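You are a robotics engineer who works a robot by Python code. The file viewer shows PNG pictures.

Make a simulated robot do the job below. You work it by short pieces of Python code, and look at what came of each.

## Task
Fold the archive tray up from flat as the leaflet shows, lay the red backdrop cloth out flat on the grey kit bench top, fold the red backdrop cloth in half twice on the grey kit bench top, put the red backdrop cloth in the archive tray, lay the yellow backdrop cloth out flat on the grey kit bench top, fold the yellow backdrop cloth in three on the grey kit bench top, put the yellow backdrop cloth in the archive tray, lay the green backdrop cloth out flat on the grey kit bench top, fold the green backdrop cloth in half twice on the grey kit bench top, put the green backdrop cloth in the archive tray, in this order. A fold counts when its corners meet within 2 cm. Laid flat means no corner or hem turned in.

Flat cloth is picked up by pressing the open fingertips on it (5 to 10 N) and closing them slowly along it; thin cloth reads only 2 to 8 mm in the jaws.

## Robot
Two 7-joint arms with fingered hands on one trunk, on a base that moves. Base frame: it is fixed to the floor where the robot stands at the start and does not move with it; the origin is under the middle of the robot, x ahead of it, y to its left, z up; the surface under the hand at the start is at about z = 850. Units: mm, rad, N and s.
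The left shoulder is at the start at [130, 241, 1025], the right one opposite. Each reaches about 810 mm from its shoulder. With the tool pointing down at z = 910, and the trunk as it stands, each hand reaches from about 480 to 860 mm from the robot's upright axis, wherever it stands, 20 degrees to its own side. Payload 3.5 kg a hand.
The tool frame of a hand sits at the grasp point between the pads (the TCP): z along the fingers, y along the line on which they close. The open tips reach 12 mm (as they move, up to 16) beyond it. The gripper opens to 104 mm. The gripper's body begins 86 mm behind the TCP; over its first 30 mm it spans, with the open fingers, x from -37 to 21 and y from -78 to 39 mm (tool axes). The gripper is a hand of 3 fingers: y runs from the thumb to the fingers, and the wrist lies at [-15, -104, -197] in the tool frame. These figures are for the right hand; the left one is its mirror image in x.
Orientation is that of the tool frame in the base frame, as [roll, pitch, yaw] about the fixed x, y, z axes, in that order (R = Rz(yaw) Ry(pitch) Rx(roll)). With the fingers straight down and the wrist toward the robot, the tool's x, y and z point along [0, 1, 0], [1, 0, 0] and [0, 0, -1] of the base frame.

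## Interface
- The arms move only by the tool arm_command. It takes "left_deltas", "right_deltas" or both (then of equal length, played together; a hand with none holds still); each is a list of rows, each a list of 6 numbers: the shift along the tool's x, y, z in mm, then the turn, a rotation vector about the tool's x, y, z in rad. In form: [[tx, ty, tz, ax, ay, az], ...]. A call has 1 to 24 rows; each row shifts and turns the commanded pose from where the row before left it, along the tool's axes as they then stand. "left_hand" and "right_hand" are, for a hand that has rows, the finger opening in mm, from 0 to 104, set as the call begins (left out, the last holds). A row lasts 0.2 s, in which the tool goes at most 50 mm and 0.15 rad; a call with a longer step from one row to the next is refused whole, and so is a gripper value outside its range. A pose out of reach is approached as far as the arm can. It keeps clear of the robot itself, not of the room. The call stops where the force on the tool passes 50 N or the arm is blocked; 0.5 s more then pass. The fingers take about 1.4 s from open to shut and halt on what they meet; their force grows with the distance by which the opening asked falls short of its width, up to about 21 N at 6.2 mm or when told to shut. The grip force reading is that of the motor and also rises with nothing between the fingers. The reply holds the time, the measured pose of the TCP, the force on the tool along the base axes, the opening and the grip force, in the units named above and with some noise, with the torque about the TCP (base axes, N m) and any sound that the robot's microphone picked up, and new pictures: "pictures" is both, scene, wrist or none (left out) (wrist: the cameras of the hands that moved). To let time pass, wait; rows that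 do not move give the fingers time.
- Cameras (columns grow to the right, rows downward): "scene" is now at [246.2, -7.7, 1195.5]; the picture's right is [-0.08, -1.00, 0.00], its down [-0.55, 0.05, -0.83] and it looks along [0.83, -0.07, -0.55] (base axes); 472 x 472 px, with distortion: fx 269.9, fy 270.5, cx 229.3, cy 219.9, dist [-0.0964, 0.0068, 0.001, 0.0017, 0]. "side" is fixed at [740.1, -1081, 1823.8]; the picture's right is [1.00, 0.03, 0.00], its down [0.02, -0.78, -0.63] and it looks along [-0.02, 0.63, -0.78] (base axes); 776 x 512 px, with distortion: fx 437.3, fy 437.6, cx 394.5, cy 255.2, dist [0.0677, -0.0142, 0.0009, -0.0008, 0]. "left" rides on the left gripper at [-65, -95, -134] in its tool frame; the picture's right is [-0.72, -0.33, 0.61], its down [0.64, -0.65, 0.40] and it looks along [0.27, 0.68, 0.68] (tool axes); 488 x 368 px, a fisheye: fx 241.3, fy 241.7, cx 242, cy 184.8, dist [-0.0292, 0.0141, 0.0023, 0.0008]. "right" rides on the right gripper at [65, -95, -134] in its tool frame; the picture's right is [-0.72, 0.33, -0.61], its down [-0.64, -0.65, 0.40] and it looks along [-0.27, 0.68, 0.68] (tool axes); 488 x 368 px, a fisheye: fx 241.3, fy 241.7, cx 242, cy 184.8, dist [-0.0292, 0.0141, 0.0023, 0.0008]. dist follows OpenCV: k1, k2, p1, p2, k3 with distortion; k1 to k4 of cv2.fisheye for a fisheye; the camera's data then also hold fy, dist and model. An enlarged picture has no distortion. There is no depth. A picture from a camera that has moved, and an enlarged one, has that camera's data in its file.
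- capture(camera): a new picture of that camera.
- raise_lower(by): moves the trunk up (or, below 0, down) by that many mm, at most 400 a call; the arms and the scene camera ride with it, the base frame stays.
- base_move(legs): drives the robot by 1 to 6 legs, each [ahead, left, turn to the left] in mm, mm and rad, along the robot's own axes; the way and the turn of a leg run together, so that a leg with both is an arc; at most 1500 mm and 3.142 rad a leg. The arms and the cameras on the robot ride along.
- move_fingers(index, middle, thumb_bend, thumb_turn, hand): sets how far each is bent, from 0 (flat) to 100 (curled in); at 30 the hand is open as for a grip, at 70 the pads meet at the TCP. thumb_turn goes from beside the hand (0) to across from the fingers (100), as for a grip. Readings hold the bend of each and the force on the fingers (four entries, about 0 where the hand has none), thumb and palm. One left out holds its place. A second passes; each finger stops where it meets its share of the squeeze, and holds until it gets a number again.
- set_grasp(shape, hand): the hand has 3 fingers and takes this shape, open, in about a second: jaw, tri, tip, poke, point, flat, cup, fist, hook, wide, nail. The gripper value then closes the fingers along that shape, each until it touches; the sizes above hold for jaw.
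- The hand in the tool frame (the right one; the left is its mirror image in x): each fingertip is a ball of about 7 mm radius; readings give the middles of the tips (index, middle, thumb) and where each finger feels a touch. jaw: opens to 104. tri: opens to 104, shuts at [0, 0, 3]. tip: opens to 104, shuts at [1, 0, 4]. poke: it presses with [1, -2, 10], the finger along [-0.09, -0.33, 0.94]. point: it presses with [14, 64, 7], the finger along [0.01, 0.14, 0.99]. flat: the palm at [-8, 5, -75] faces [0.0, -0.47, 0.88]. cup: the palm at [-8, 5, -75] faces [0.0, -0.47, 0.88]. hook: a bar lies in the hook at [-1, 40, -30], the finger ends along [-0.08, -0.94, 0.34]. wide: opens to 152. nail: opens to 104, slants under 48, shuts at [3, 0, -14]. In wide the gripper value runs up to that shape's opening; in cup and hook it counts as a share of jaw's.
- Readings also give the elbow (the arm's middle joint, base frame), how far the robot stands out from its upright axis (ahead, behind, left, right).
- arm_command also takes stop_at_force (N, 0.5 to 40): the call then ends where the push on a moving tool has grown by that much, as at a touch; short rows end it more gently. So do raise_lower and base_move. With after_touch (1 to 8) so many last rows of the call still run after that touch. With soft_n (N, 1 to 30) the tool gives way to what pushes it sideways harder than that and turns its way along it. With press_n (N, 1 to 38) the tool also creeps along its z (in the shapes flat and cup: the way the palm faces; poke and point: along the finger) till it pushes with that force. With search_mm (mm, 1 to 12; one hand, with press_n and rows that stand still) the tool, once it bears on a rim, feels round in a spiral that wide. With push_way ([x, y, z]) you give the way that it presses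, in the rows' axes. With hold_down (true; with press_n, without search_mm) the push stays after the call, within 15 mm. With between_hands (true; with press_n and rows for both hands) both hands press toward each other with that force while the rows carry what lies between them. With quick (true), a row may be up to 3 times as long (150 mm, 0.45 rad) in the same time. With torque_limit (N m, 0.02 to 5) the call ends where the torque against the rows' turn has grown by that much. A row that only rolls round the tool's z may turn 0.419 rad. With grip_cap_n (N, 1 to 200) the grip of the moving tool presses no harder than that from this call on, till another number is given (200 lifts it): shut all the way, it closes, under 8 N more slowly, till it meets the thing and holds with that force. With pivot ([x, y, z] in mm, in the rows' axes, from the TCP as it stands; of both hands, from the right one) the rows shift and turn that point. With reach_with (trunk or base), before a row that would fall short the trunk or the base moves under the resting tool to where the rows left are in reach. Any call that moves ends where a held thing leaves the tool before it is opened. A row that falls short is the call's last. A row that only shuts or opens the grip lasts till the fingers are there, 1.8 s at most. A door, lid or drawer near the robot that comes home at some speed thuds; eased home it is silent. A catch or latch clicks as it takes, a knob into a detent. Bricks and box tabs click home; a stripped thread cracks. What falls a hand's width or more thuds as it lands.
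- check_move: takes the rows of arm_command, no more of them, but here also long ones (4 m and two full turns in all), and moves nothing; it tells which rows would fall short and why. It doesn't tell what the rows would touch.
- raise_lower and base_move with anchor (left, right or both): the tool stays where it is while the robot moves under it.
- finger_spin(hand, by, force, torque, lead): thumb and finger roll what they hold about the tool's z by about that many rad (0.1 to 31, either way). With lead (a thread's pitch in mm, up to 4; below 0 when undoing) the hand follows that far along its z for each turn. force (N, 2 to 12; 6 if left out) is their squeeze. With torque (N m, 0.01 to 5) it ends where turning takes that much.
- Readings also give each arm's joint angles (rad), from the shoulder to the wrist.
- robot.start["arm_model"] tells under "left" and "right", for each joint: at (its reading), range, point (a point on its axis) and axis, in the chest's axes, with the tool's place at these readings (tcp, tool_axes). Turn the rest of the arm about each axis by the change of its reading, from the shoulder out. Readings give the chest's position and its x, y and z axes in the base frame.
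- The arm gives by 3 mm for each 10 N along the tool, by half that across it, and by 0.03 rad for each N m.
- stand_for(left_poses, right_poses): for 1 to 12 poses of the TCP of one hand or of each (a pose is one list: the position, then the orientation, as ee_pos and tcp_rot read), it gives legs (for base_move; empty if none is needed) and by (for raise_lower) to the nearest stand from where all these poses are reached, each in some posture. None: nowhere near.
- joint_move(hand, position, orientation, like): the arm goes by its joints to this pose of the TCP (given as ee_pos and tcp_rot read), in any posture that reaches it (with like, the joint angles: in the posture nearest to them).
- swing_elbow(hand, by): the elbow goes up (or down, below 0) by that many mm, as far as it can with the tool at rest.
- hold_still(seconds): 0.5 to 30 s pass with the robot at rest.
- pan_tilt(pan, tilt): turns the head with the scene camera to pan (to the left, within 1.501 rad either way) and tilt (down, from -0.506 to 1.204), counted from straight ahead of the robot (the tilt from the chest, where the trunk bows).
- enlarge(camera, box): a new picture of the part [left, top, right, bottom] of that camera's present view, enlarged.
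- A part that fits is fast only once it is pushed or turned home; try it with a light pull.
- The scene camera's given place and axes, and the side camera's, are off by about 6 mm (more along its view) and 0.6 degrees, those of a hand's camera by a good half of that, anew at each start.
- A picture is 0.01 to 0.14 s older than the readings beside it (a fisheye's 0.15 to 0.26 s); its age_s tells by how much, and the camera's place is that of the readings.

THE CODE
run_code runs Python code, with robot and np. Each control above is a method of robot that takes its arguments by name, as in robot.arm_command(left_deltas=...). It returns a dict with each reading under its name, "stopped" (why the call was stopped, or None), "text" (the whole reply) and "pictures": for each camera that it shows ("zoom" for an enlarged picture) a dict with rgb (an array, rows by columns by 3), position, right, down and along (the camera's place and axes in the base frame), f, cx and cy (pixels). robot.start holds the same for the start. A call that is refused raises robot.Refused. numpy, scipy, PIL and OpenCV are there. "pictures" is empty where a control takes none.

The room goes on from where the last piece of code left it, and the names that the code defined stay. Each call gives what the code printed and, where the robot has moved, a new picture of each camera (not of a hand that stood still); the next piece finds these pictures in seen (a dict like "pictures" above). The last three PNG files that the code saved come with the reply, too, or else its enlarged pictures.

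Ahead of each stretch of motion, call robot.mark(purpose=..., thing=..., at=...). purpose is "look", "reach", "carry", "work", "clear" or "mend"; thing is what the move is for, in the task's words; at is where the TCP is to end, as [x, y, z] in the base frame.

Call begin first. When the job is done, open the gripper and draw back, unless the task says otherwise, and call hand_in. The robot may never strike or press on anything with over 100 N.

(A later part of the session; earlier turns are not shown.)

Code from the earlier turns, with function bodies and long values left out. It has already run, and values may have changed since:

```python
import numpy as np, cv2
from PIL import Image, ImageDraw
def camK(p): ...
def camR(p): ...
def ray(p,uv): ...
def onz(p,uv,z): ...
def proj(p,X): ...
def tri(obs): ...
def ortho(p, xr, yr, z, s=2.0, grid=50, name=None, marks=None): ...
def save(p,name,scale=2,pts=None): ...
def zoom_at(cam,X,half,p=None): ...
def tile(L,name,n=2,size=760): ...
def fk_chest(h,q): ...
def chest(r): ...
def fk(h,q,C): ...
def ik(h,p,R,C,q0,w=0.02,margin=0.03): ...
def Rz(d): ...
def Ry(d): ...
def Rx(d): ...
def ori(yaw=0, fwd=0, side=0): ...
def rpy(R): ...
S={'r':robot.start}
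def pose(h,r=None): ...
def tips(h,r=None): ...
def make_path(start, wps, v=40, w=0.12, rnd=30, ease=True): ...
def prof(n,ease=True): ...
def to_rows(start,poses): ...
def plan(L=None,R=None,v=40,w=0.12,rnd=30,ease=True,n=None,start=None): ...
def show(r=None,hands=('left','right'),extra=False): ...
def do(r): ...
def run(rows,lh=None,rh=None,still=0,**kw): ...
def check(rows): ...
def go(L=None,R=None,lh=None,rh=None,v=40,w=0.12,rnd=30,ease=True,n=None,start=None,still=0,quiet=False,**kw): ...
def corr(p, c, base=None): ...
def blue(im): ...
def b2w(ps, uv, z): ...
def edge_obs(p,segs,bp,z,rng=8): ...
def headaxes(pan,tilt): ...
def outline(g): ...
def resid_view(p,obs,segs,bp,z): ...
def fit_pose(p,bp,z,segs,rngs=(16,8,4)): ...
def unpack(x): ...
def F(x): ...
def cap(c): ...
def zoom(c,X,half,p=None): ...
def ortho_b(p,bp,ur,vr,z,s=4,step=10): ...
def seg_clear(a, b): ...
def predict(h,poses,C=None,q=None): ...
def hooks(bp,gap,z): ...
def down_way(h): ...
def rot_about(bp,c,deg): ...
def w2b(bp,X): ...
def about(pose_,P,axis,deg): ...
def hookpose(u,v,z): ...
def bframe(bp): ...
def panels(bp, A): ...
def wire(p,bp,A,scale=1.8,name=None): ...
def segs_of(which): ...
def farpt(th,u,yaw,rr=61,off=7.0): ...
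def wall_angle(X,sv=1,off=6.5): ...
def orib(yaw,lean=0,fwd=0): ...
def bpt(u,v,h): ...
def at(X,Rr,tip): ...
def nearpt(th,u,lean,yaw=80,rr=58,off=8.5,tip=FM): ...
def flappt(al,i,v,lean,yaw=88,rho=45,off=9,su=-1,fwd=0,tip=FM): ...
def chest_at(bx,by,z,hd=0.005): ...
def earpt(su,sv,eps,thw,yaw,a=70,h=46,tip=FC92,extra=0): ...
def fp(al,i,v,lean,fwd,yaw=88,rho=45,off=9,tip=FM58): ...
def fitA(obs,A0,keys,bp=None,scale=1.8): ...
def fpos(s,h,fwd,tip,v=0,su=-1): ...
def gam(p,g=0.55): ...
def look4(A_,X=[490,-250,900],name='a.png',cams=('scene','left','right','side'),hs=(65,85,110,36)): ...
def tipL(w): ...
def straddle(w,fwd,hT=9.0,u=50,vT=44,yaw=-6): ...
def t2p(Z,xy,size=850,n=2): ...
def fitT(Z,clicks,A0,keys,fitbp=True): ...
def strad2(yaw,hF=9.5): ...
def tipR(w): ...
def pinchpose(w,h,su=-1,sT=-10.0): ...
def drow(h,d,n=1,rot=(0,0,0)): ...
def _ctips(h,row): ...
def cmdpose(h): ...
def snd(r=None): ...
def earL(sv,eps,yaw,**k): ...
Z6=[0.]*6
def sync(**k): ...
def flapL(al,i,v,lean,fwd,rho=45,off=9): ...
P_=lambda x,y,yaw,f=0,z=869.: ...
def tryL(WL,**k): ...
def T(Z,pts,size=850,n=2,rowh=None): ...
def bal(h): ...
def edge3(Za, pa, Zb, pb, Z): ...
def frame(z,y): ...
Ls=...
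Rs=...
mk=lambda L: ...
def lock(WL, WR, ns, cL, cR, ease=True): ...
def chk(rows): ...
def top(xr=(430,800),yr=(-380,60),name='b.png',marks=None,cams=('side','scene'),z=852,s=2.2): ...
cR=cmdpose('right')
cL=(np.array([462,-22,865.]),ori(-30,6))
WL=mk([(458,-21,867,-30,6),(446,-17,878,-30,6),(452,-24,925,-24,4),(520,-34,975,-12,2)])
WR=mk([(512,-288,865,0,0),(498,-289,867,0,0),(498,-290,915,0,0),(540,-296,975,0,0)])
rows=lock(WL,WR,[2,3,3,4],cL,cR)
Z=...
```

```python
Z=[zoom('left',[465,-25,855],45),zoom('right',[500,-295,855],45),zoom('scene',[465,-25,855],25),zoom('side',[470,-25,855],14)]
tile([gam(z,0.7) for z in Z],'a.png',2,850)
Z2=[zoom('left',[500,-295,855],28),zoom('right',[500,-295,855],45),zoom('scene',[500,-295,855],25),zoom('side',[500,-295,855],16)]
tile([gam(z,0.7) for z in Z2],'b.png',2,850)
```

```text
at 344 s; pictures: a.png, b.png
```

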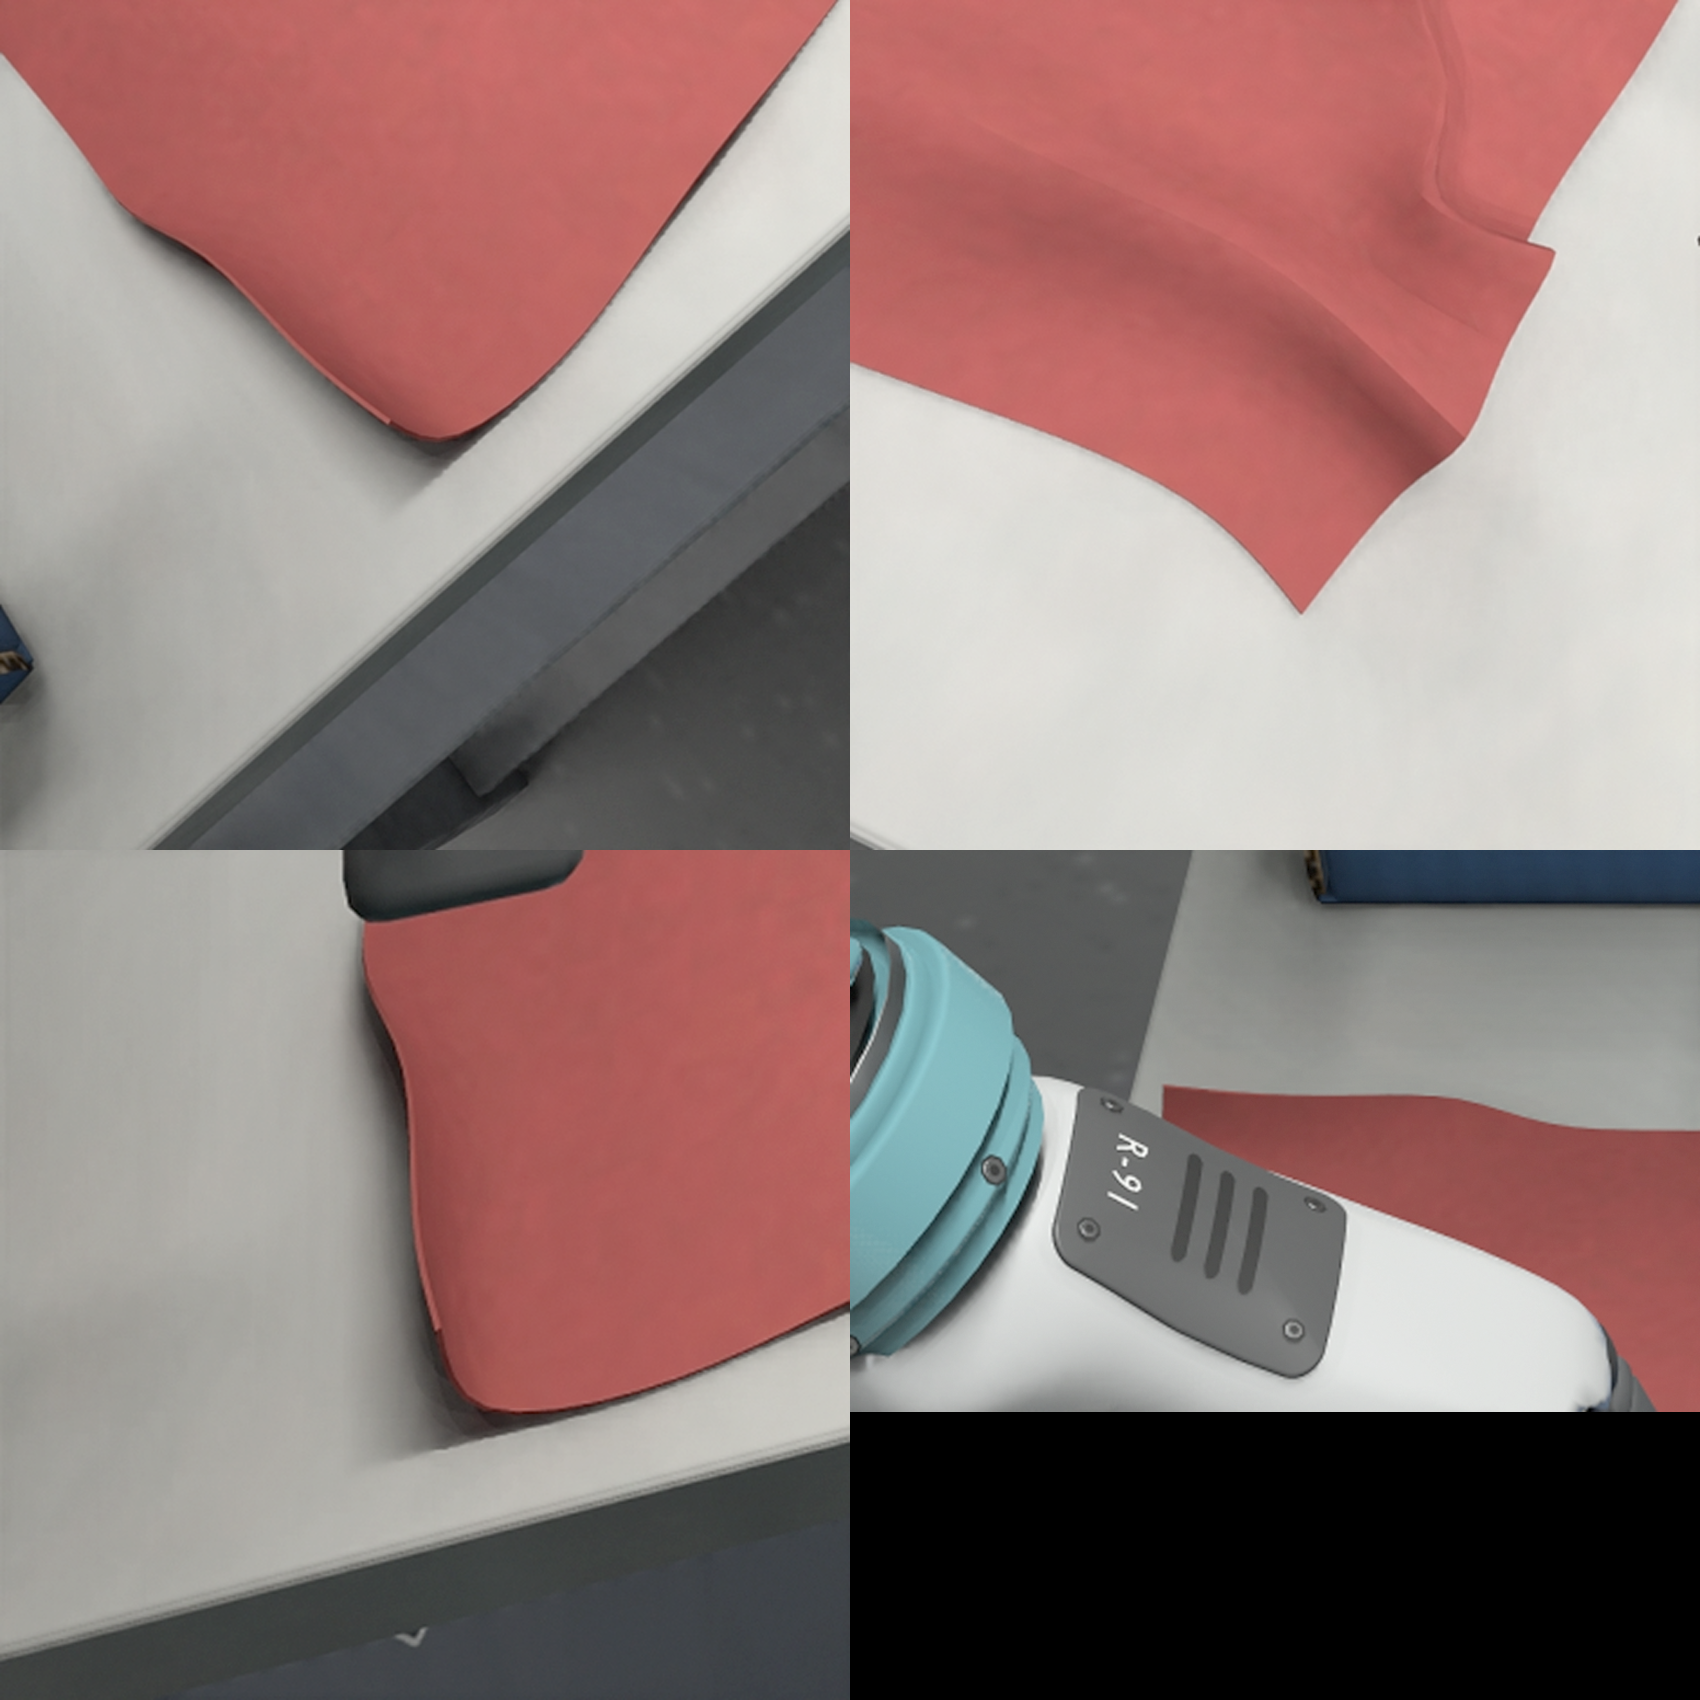

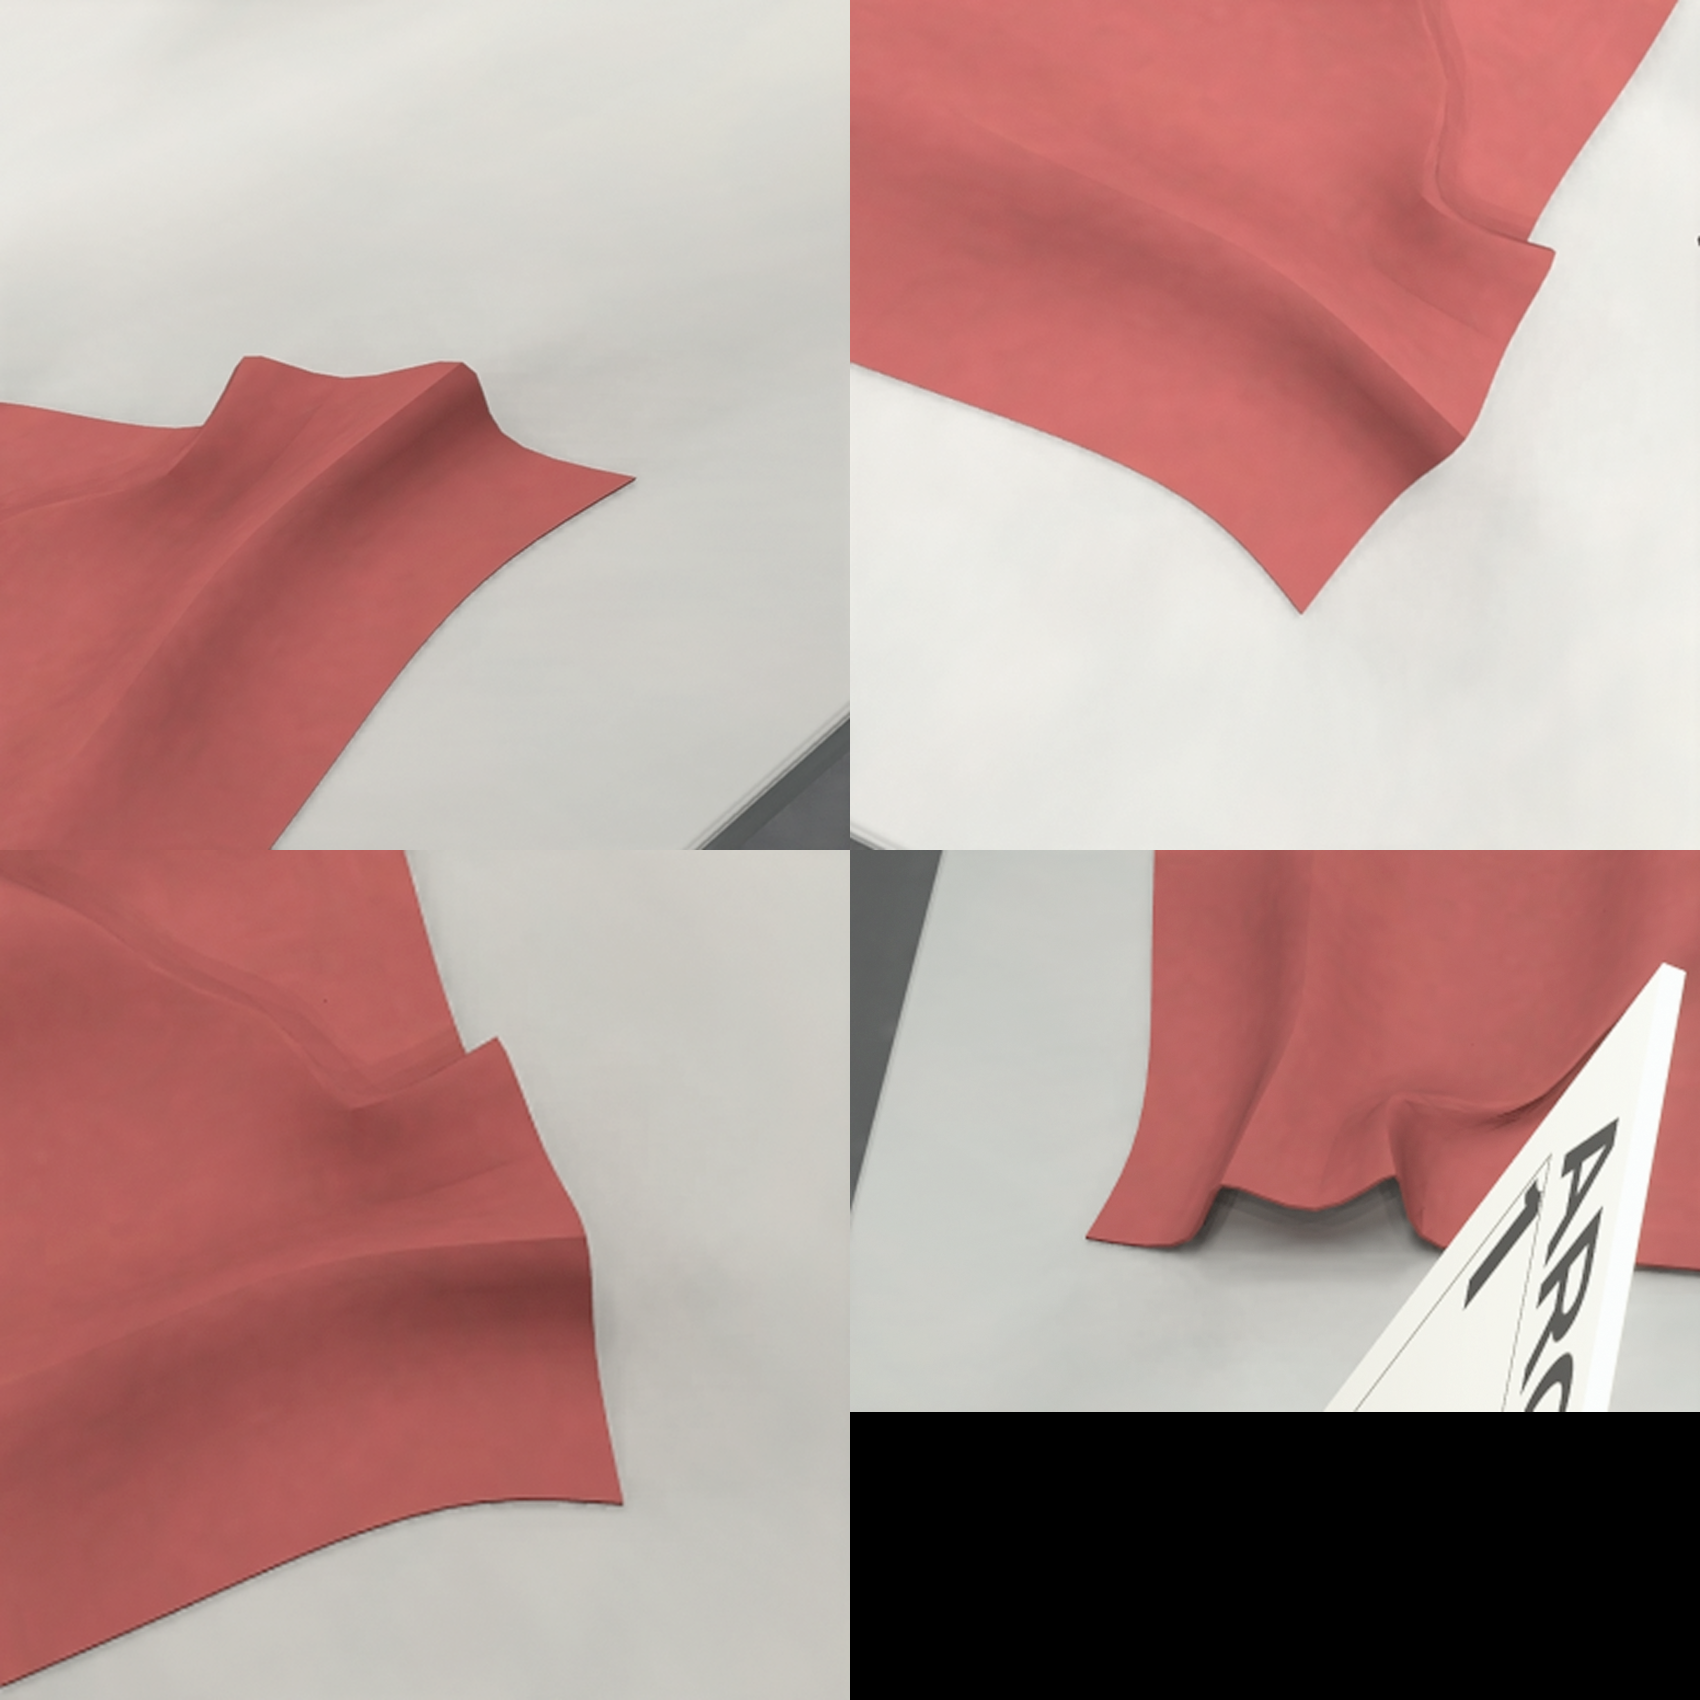

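```python
cL=cmdpose('left');cR=cmdpose('right')
robot.mark(purpose='work',thing='red backdrop cloth',at=[496,-296,862])
rows=lock(mk([(482,-48,900,-10,1),(476,-48,867,-10,1)]),mk([(517,-296,900,0,.6),(514,-296,865,0,.6)]),[3,3],cL,cR)
if chk(rows):
    run(rows,lh=30)
    do(robot.arm_command(right_deltas=[Z6]*3,press_n=6));bal('right');show(S['r'],extra=True)
```

```text
6 rows [(np.float64(35.5), np.float64(0.019)), (np.float64(31.8), np.float64(0.005))] every row is in reach
left fingertips at the last pose, as now bent (base frame): [[511.0, -60.0, 863.0], [513.0, -43.0, 863.0], [440.0, -42.0, 863.0]]
right fingertips at the last pose, as now bent (base frame): [[549.0, -290.0, 862.0], [549.0, -307.0, 862.0], [477.0, -296.0, 862.0]]
right tool torque [0.35, 0.021, 0.001] tool force [-0.11, 0.3, -2.9]
t 346.6 stopped: None base [95.3, -116.8, 0.001]
  left [476.2 -48.1 866.6] z [ 0. -0. -1.] y [ 1.  -0.2  0. ] F [-0.4, 0.4, 0.4] w 29.8 g 0.0 ff [0.0, 0.0, 0.0, 0.1, 0.1, 0.0]
    q [1.41, 0.469, -2.075, 2.129, 0.335, -1.325, 1.862] elbow [408.6, 238.3, 1177.2] tips [[496.4, -58.1, 862.4], [500.5, -40.9, 863.5], [453.6, -44.3, 863.5]]
  right [ 512.7 -295.9  862.6] z [ 0.  0. -1.] y [1. 0. 0.] F [-0.2, -0.1, 8.9] w 56.6 g 0.0 ff [0.0, 0.0, 0.0, 0.0, 0.1, 0.0]
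    q [0.4, 0.698, -0.845, 2.129, 0.155, -1.377, 1.004] elbow [242.3, -537.3, 1031.6] tips [[547.0, -289.4, 859.2], [547.4, -306.9, 859.3], [475.1, -295.9, 859.0]]
   left_mean force : [0.27, -0.49, 0.02]
   right_mean force : [0.27, -0.11, 2.9]
   right joints allow a turn about the tool's z of : [1.222, -4.189]
at 347 s; pictures: scene, right, left, side
```

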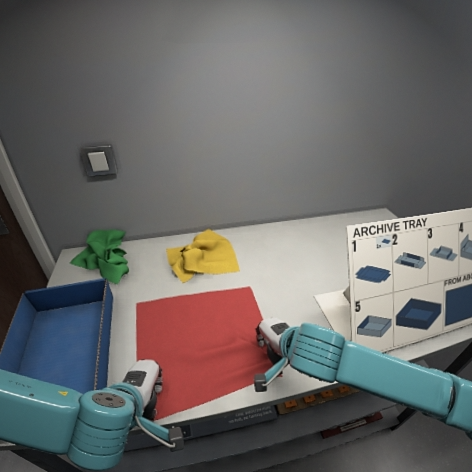

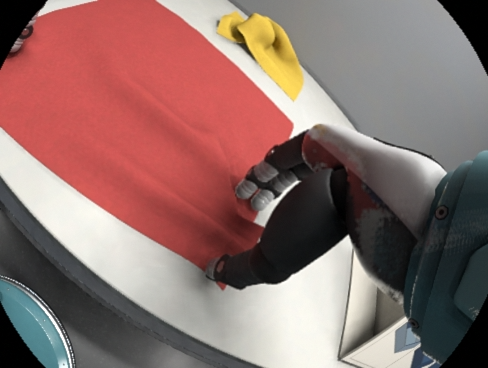

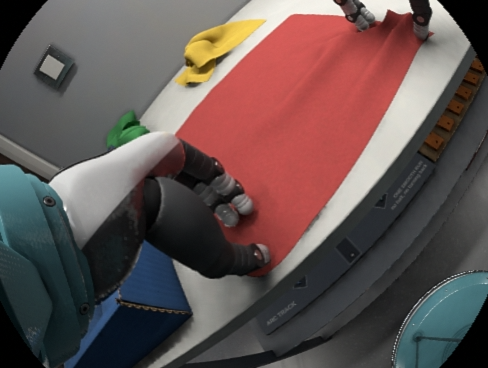

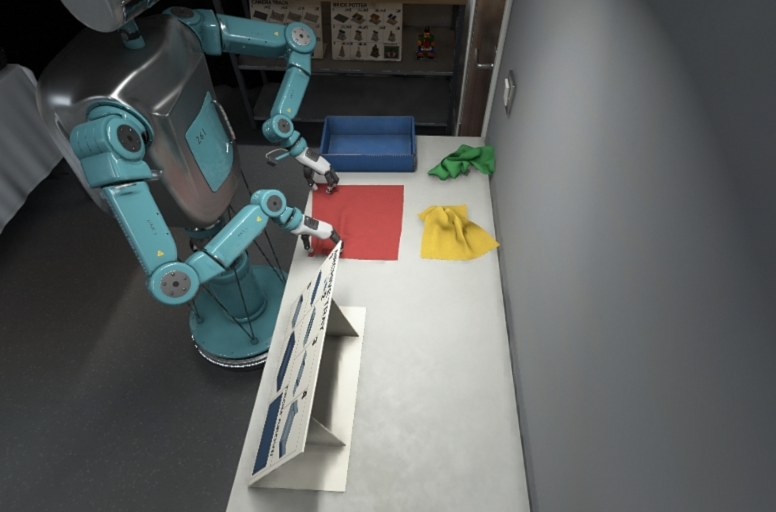

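```python
a_=drow('left',[0,22,-1.5],2)+drow('left',[0,10,-2.6],2)+[Z6]
b_=drow('right',[-8,0,0.5],1,rot=(0,0.012,0))+drow('right',[-8,-1,0],1)+drow('right',[-3,0,0],1)+[Z6]*2
print(b_[0])
do(robot.arm_command(left_deltas=a_,right_deltas=b_,right_hand=88));show(S['r'],extra=True);bal('right');bal('left')
Z=[zoom('left',[475,-20,855],60),zoom('right',[490,-295,855],70),zoom('left',[490,-295,855],30),zoom('side',[490,-295,855],20)]
tile([gam(z,0.7) for z in Z],'a.png',2,850)
```

```text
[np.float64(0.026629289874222695), np.float64(-7.994214461003661), np.float64(-0.5846589026096295), np.float64(0.011999914419051799), np.float64(3.818763846959153e-05), np.float64(2.4405730900387703e-05)]
t 348.1 stopped: None base [95.4, -116.8, 0.001]
  left [477.  -15.3 862.7] z [ 0. -0. -1.] y [ 1.  -0.2  0. ] F [0.3, -0.7, 2.0] w 29.9 g 0.0 ff [0.0, 0.0, 0.1, 0.1, 0.0, 0.0]
    q [1.431, 0.572, -2.122, 2.171, 0.288, -1.269, 1.855] elbow [399.9, 266.0, 1182.3] tips [[497.1, -25.3, 858.5], [501.3, -8.1, 859.5], [456.0, -12.8, 859.1]]
  right [ 493.7 -297.2  861.5] z [ 0. -0. -1.] y [1. 0. 0.] F [0.5, -1.3, 3.1] w 86.7 g 0.1 ff [0.0, 0.0, 0.1, 0.1, 0.0, 0.0]
    q [0.356, 0.721, -0.852, 2.19, 0.122, -1.401, 1.026] elbow [228.8, -541.0, 1028.9] tips [[544.4, -291.1, 858.2], [544.2, -308.0, 858.8], [441.7, -297.4, 858.5]]
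   left joints allow a turn about the tool's z of : [1.222, -1.571]
   right joints allow a turn about the tool's z of : [1.222, -4.189]
right tool torque [-0.22, 0.019, -0.019] tool force [-1.31, 0.51, -3.09]
left tool torque [0.069, -0.012, -0.03] tool force [-0.64, 0.45, -1.99]
at 348 s; pictures: scene, right, left, side, a.png
```

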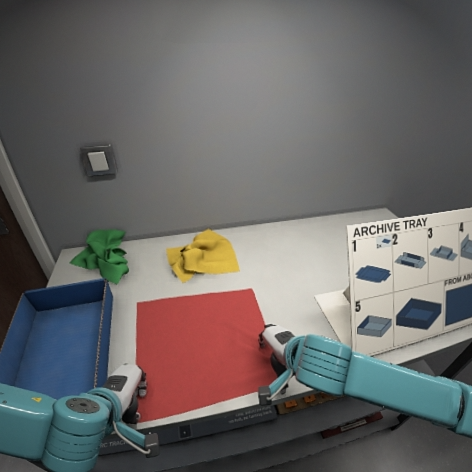

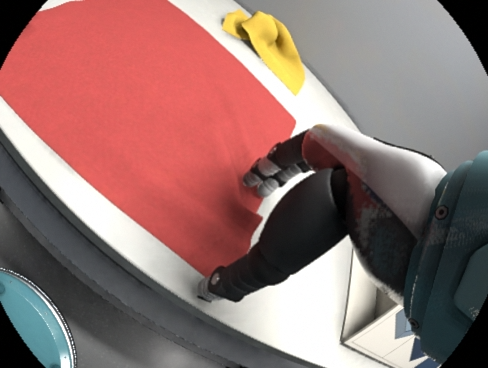

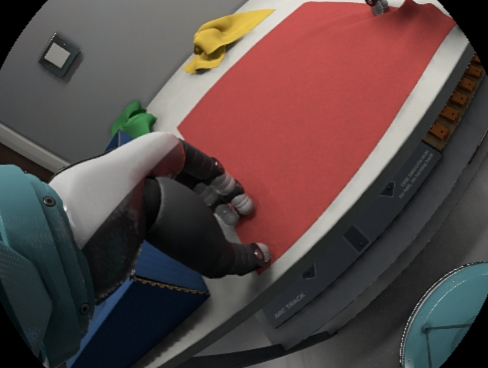

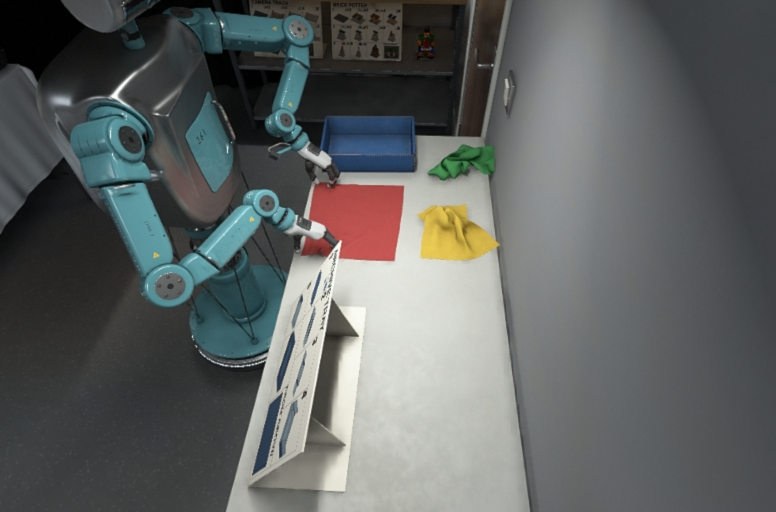

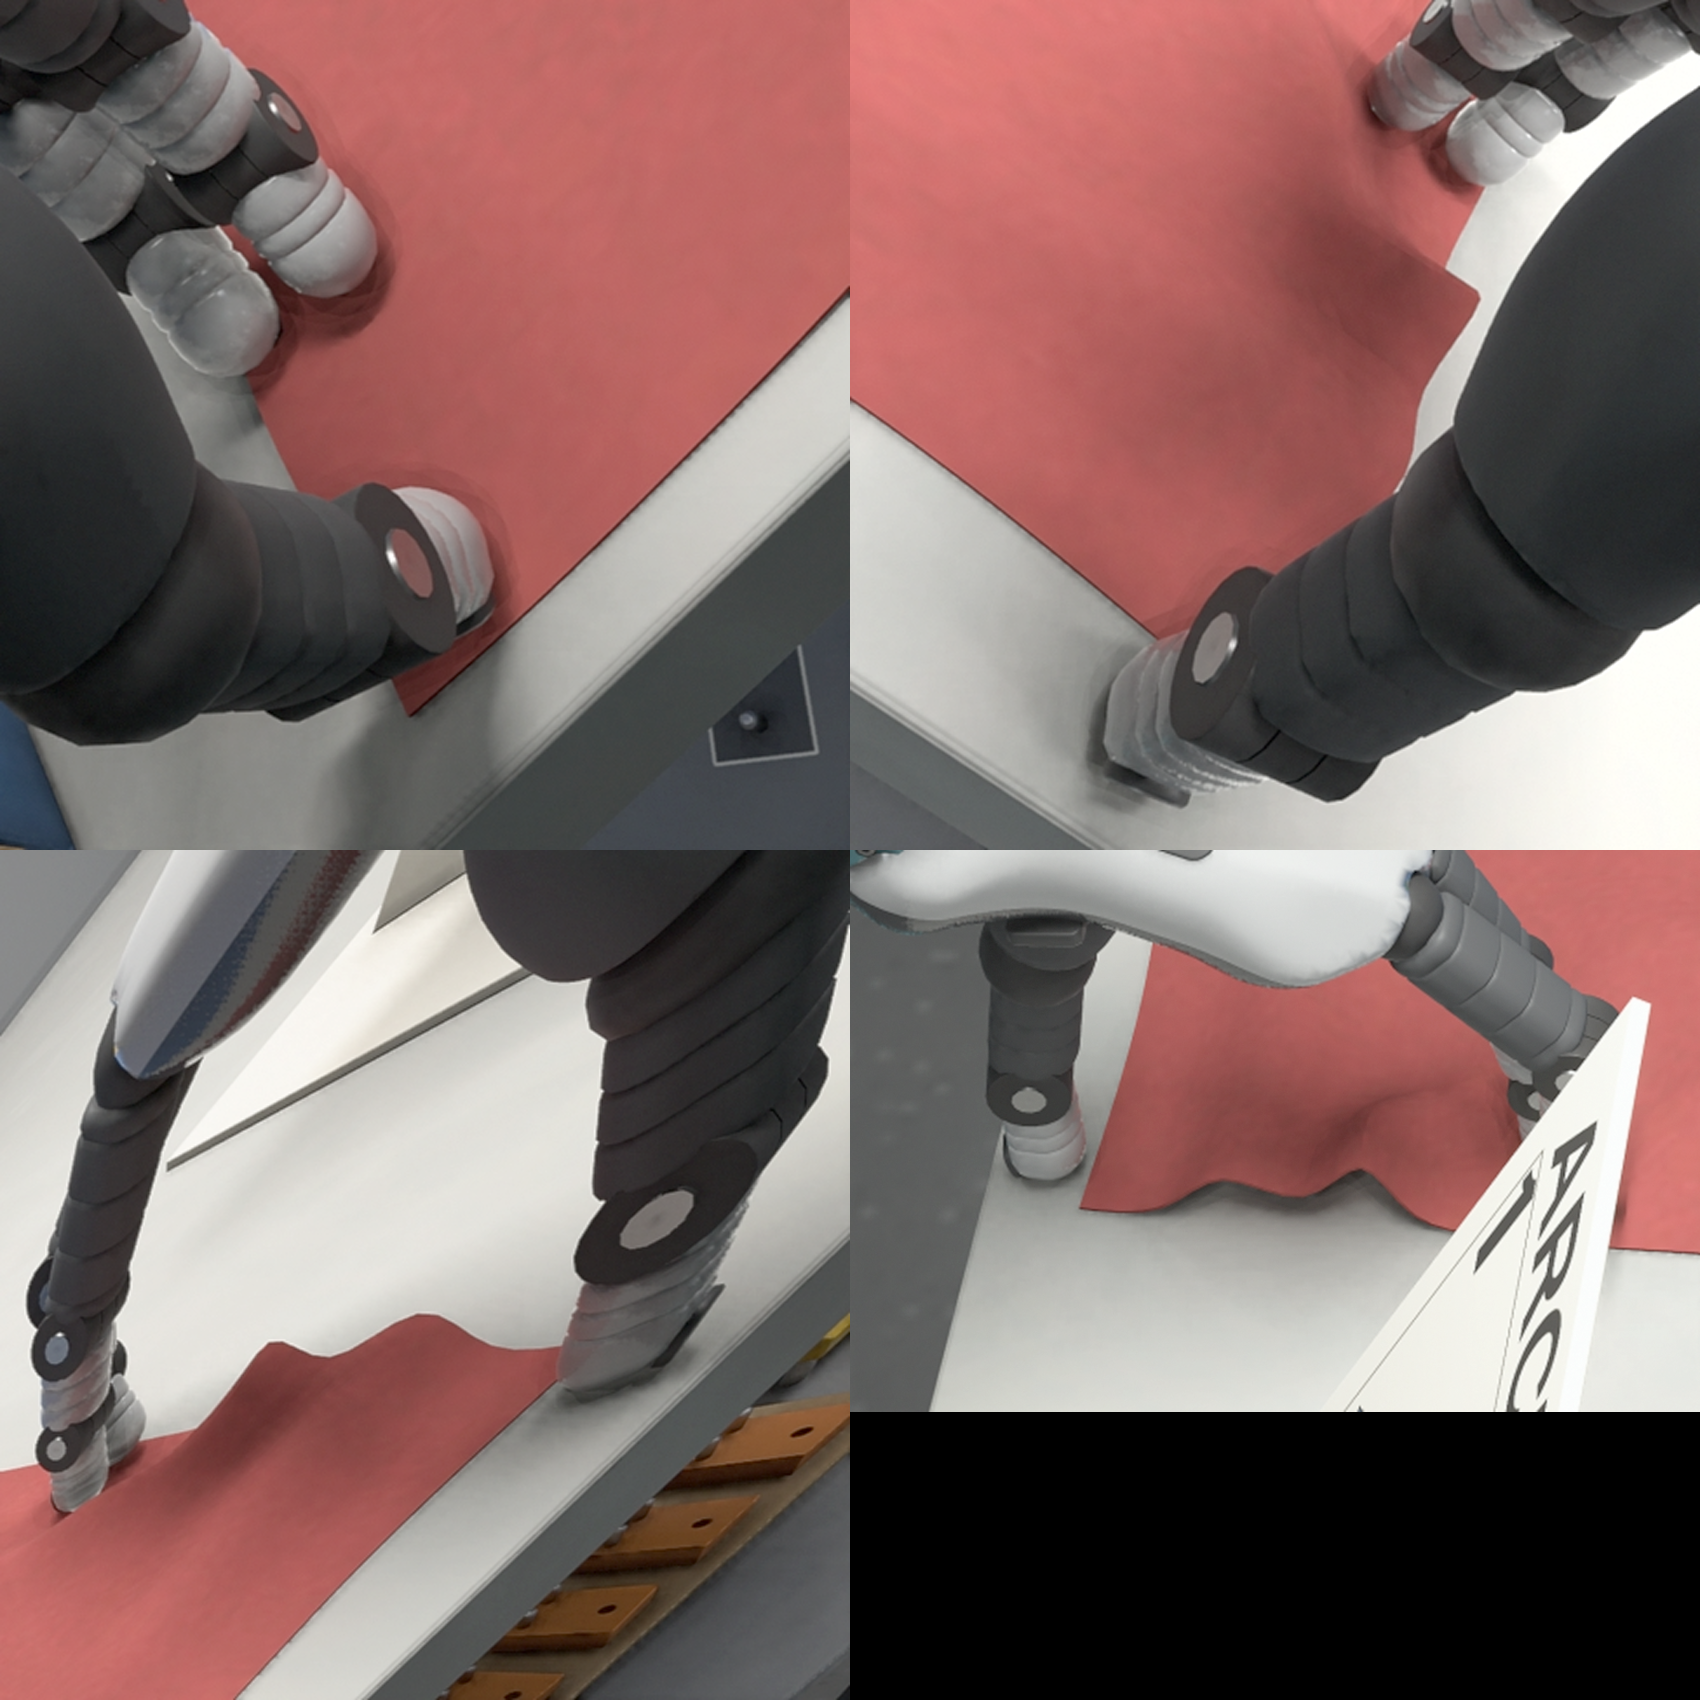

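```python
cL=cmdpose('left');cR=cmdpose('right')
WR=mk([(492,-294,863.6,0,-1),(462,-294,864.0,0,-1),(432,-294,864.0,0,-1),(436,-294,895,0,0),(540,-296,960,0,0),(630,-296,960,0,0)])
WL=mk([(477,-17,880,-10,1),(490,-24,925,-8,1),(540,-32,955,-4,0),(600,-36,960,0,0),(630,-38,960,0,0),(645,-38,960,0,0)])
predict('right',WR)
rows=lock(WL,WR,[1,3,3,2,4,4],cL,cR)
if chk(rows):
    run({h:v_[:7] for h,v_ in rows.items()},rh=30)
    robot.mark(purpose='reach',thing='red backdrop cloth',at=[630,-296,960])
    run({h:v_[7:] for h,v_ in rows.items()},rh=56,lh=56)
    show(S['r'],extra=True)
    ZZ=top()
    Z=[zoom('side',[490,-295,855],22),zoom('side',[490,-30,855],22)]
    tile([gam(z,0.7) for z in Z],'a.png',2,850)
```

```text
right [ 492.  -294.   863.6] err 0.0 0.0 q [0.37, 0.7, -0.85, 2.19, 0.15, -1.43, 1.02] elbow [ 233.8 -538.5 1030.9] wrist [ 391.  -309.2 1062.6] leaflet 178
right [ 462. -294.  864.] err 0.0 0.0 q [0.3, 0.74, -0.87, 2.28, 0.09, -1.46, 1.06] elbow [ 216.5 -546.8 1031.5] wrist [ 361.  -309.2 1063. ] leaflet 180
right [ 432. -294.  864.] err 0.0 0.0 q [0.23, 0.77, -0.89, 2.36, 0.03, -1.48, 1.1] elbow [ 199.  -554.1 1033. ] wrist [ 331.  -309.2 1063. ] leaflet 183
right [ 436. -294.  895.] err 0.0 0.0 q [0.28, 0.77, -0.86, 2.44, 0.07, -1.57, 1.09] elbow [ 209.4 -554.6 1036. ] wrist [ 331.5 -309.2 1092.2] leaflet 185
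right [ 540. -296.  960.] err 0.0 0.0 q [0.61, 0.65, -0.73, 2.22, 0.37, -1.66, 0.92] elbow [ 291.3 -526.7 1052. ] wrist [ 435.5 -311.2 1157.2] leaflet 177
right [ 630. -296.  960.] err 0.0 0.0 q [0.78, 0.53, -0.73, 1.85, 0.42, -1.52, 0.77] elbow [ 336.  -495.7 1065.8] wrist [ 525.5 -311.2 1157.2] leaflet 167
17 rows [(np.float64(32.5), np.float64(0.042)), (np.float64(37.5), np.float64(0.016))] every row is in reach
left fingertips at the last pose, as now bent (base frame): [[667.0, -45.0, 956.0], [667.0, -28.0, 956.0], [622.0, -39.0, 957.0]]
right fingertips at the last pose, as now bent (base frame): [[681.0, -290.0, 957.0], [681.0, -307.0, 958.0], [578.0, -296.0, 958.0]]
t 353.3 stopped: None base [95.3, -116.8, 0.001]
  left [645.6 -36.7 960.2] z [-0.  0. -1.] y [ 1.  0. -0.] F [-0.1, 0.0, 0.7] w 54.7 g 0.0 ff [0.1, 0.0, 0.0, 0.0, 0.0, 0.1]
    q [1.644, 0.407, -1.89, 1.655, 0.845, -1.126, 1.518] elbow [434.2, 217.1, 1246.8] tips [[679.9, -43.1, 956.8], [680.8, -25.9, 955.9], [610.1, -36.2, 957.5]]
  right [ 628.3 -296.4  960.2] z [-0. -0. -1.] y [ 1.  0. -0.] F [0.6, 0.3, 0.2] w 55.7 g 0.0 ff [0.1, 0.1, 0.0, 0.1, 0.0, 0.0]
    q [0.778, 0.532, -0.726, 1.85, 0.424, -1.52, 0.763] elbow [336.0, -493.5, 1065.7] tips [[663.7, -289.9, 956.2], [663.6, -307.2, 956.3], [591.6, -296.4, 957.0]]
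   left joints allow a turn about the tool's z of : [0.698, -1.745]
   right joints allow a turn about the tool's z of : [0.873, -2.443]
at 353 s; pictures: scene, right, left, side, b.png, a.png
```

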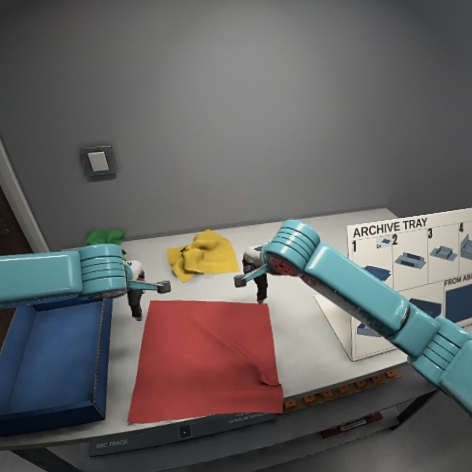

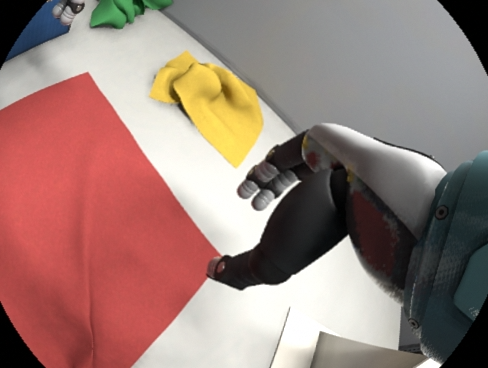

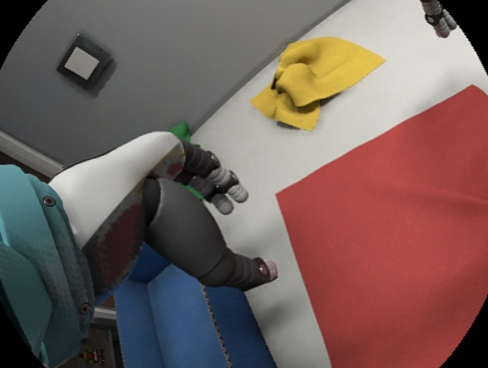

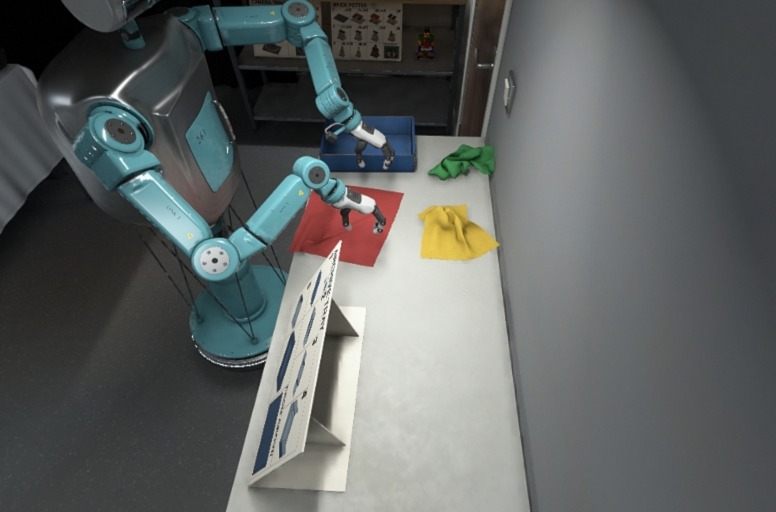

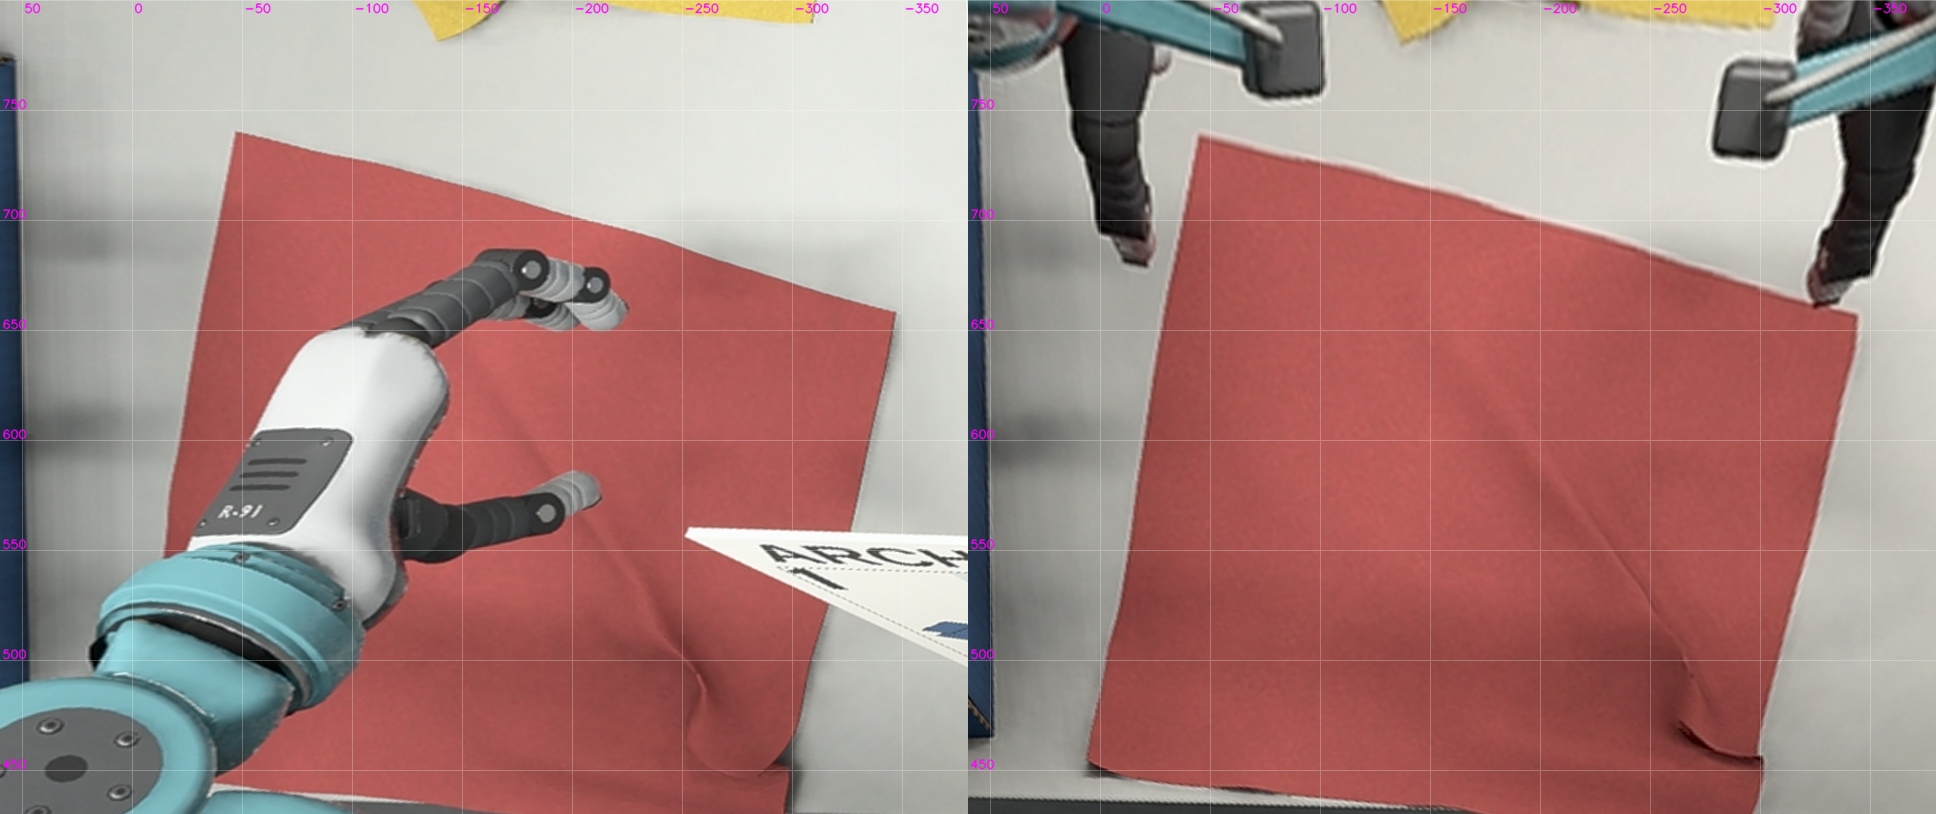

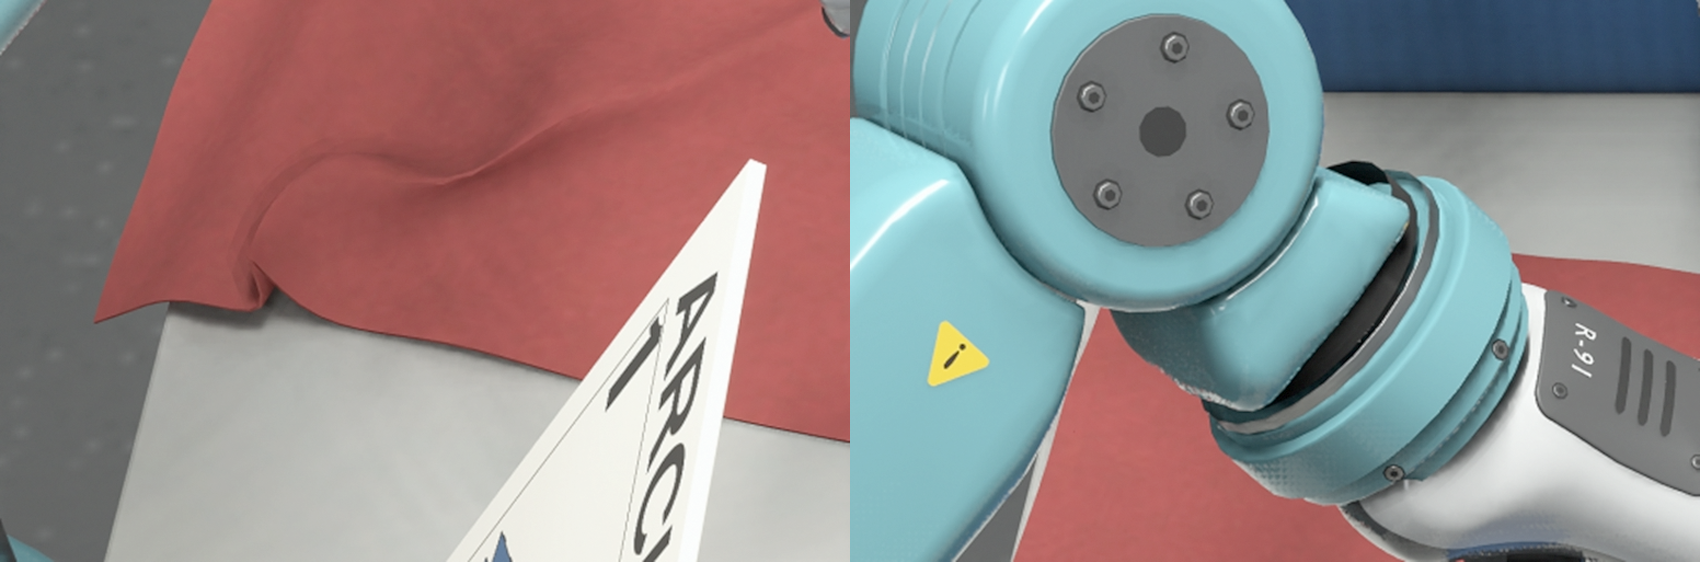

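```python
def fing(h,x,y,z,yaw,fwd=-4,w=56): return at([x,y,z],ori(yaw,fwd),(tipL if h=='left' else tipR)(w)[1])
cL=cmdpose('left');cR=cmdpose('right')
robot.mark(purpose='mend',thing='red backdrop cloth',at=[700,-297,863])
WL=[fing('left',712,-61,890,-11),fing('left',716.6,-64.6,861.5,-13)]
WR=[fing('right',648,-319,890,-11),fing('right',646,-322,861.5,-13)]
rows=lock(WL,WR,[3,3],cL,cR)
if chk(rows):
    run(rows)
    do(robot.arm_command(left_deltas=[Z6]*3,right_deltas=[Z6]*3,press_n=4));show(S['r'],extra=True)
    cL=cmdpose('left');cR=cmdpose('right')
    dz=lambda c,h:(c[0]+c[1]@(tipL if h=='left' else tipR)(56)[1])[2]
    zl_,zr_=dz(cL,'left'),dz(cR,'right');print(zl_,zr_)
    WL=[fing('left',728,-47,zl_,-6.5),fing('left',736,-30,zl_,0)]
    WR=[fing('right',692,-311.5,zr_,-6.5),fing('right',736,-297,zr_,0)]
    rows=lock(WL,WR,[4,4],cL,cR)
    if chk(rows):
        run(rows,press_n=4);show(S['r'],extra=True)
        ZZ=top(xr=(400,800))
```

```text
6 rows [(np.float64(30.6), np.float64(0.092)), (np.float64(27.8), np.float64(0.092))] every row is in reach
left fingertips at the last pose, as now bent (base frame): [[715.0, -73.0, 861.0], [719.0, -56.0, 861.0], [647.0, -51.0, 867.0]]
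right fingertips at the last pose, as now bent (base frame): [[648.0, -313.0, 861.0], [644.0, -330.0, 861.0], [578.0, -303.0, 867.0]]
t 356.3 stopped: None base [95.3, -116.8, 0.001]
  left [680.5 -58.9 865.4] z [-0.1  0.  -1. ] y [ 1.  -0.2 -0.1] F [-0.1, 0.1, 2.2] w 54.8 g 0.1 ff [0.0, 0.0, 0.0, 0.0, 0.1, 0.0]
    q [1.457, 0.241, -1.93, 1.19, 0.958, -0.77, 1.112] elbow [435.0, 168.9, 1189.7] tips [[712.0, -73.1, 859.3], [716.9, -56.2, 858.7], [645.9, -50.4, 865.1]]
  right [ 612.5 -311.   864.4] z [-0.1  0.  -1. ] y [ 1.  -0.2 -0.1] F [1.0, -1.1, 6.1] w 55.7 g 0.0 ff [0.1, 0.0, 0.0, 0.0, 0.1, 0.0]
    q [0.628, 0.496, -0.771, 1.717, 0.244, -1.436, 0.977] elbow [307.0, -484.8, 1036.8] tips [[648.1, -312.6, 858.3], [644.1, -330.0, 858.6], [576.7, -302.5, 863.4]]
   left_mean force : [-0.19, -0.18, 1.37]
   right_mean force : [0.12, -0.32, 2.4]
   left joints allow a turn about the tool's z of : [0.349, -1.047]
   right joints allow a turn about the tool's z of : [1.92, -2.269]
857.2263078077458 856.2215989488279
8 rows [(np.float64(4.6), np.float64(0.028)), (np.float64(12.0), np.float64(0.028))] every row is in reach
left fingertips at the last pose, as now bent (base frame): [[735.0, -39.0, 857.0], [736.0, -22.0, 857.0], [665.0, -33.0, 862.0]]
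right fingertips at the last pose, as now bent (base frame): [[736.0, -288.0, 856.0], [736.0, -305.0, 857.0], [665.0, -294.0, 861.0]]
t 358.5 stopped: None base [95.4, -116.8, 0.001]
  left [701.2 -34.2 865.2] z [-0.1 -0.  -1. ] y [ 1.  -0.  -0.1] F [-0.1, -0.9, 3.8] w 56.4 g 0.1 ff [0.0, 0.1, 0.0, 0.0, 0.0, 0.0]
    q [1.438, 0.229, -1.897, 1.107, 0.932, -0.86, 1.255] elbow [437.7, 162.6, 1184.8] tips [[736.8, -39.9, 858.3], [737.1, -23.2, 858.9], [665.6, -33.7, 864.9]]
  right [ 701.6 -294.5  866.2] z [-0.1 -0.  -1. ] y [ 1.   0.  -0.1] F [-1.3, -0.5, 5.7] w 56.2 g 0.1 ff [0.0, 0.0, 0.0, 0.0, 0.0, 0.1]
    q [0.86, 0.349, -0.794, 1.248, 0.408, -1.169, 0.613] elbow [362.9, -441.4, 1061.3] tips [[736.7, -288.1, 860.1], [737.2, -306.8, 860.9], [664.8, -294.4, 865.2]]
   left joints allow a turn about the tool's z of : [0.524, -0.873]
   right joints allow a turn about the tool's z of : [1.222, -1.047]
at 358 s; pictures: scene, right, left, side, b.png
```

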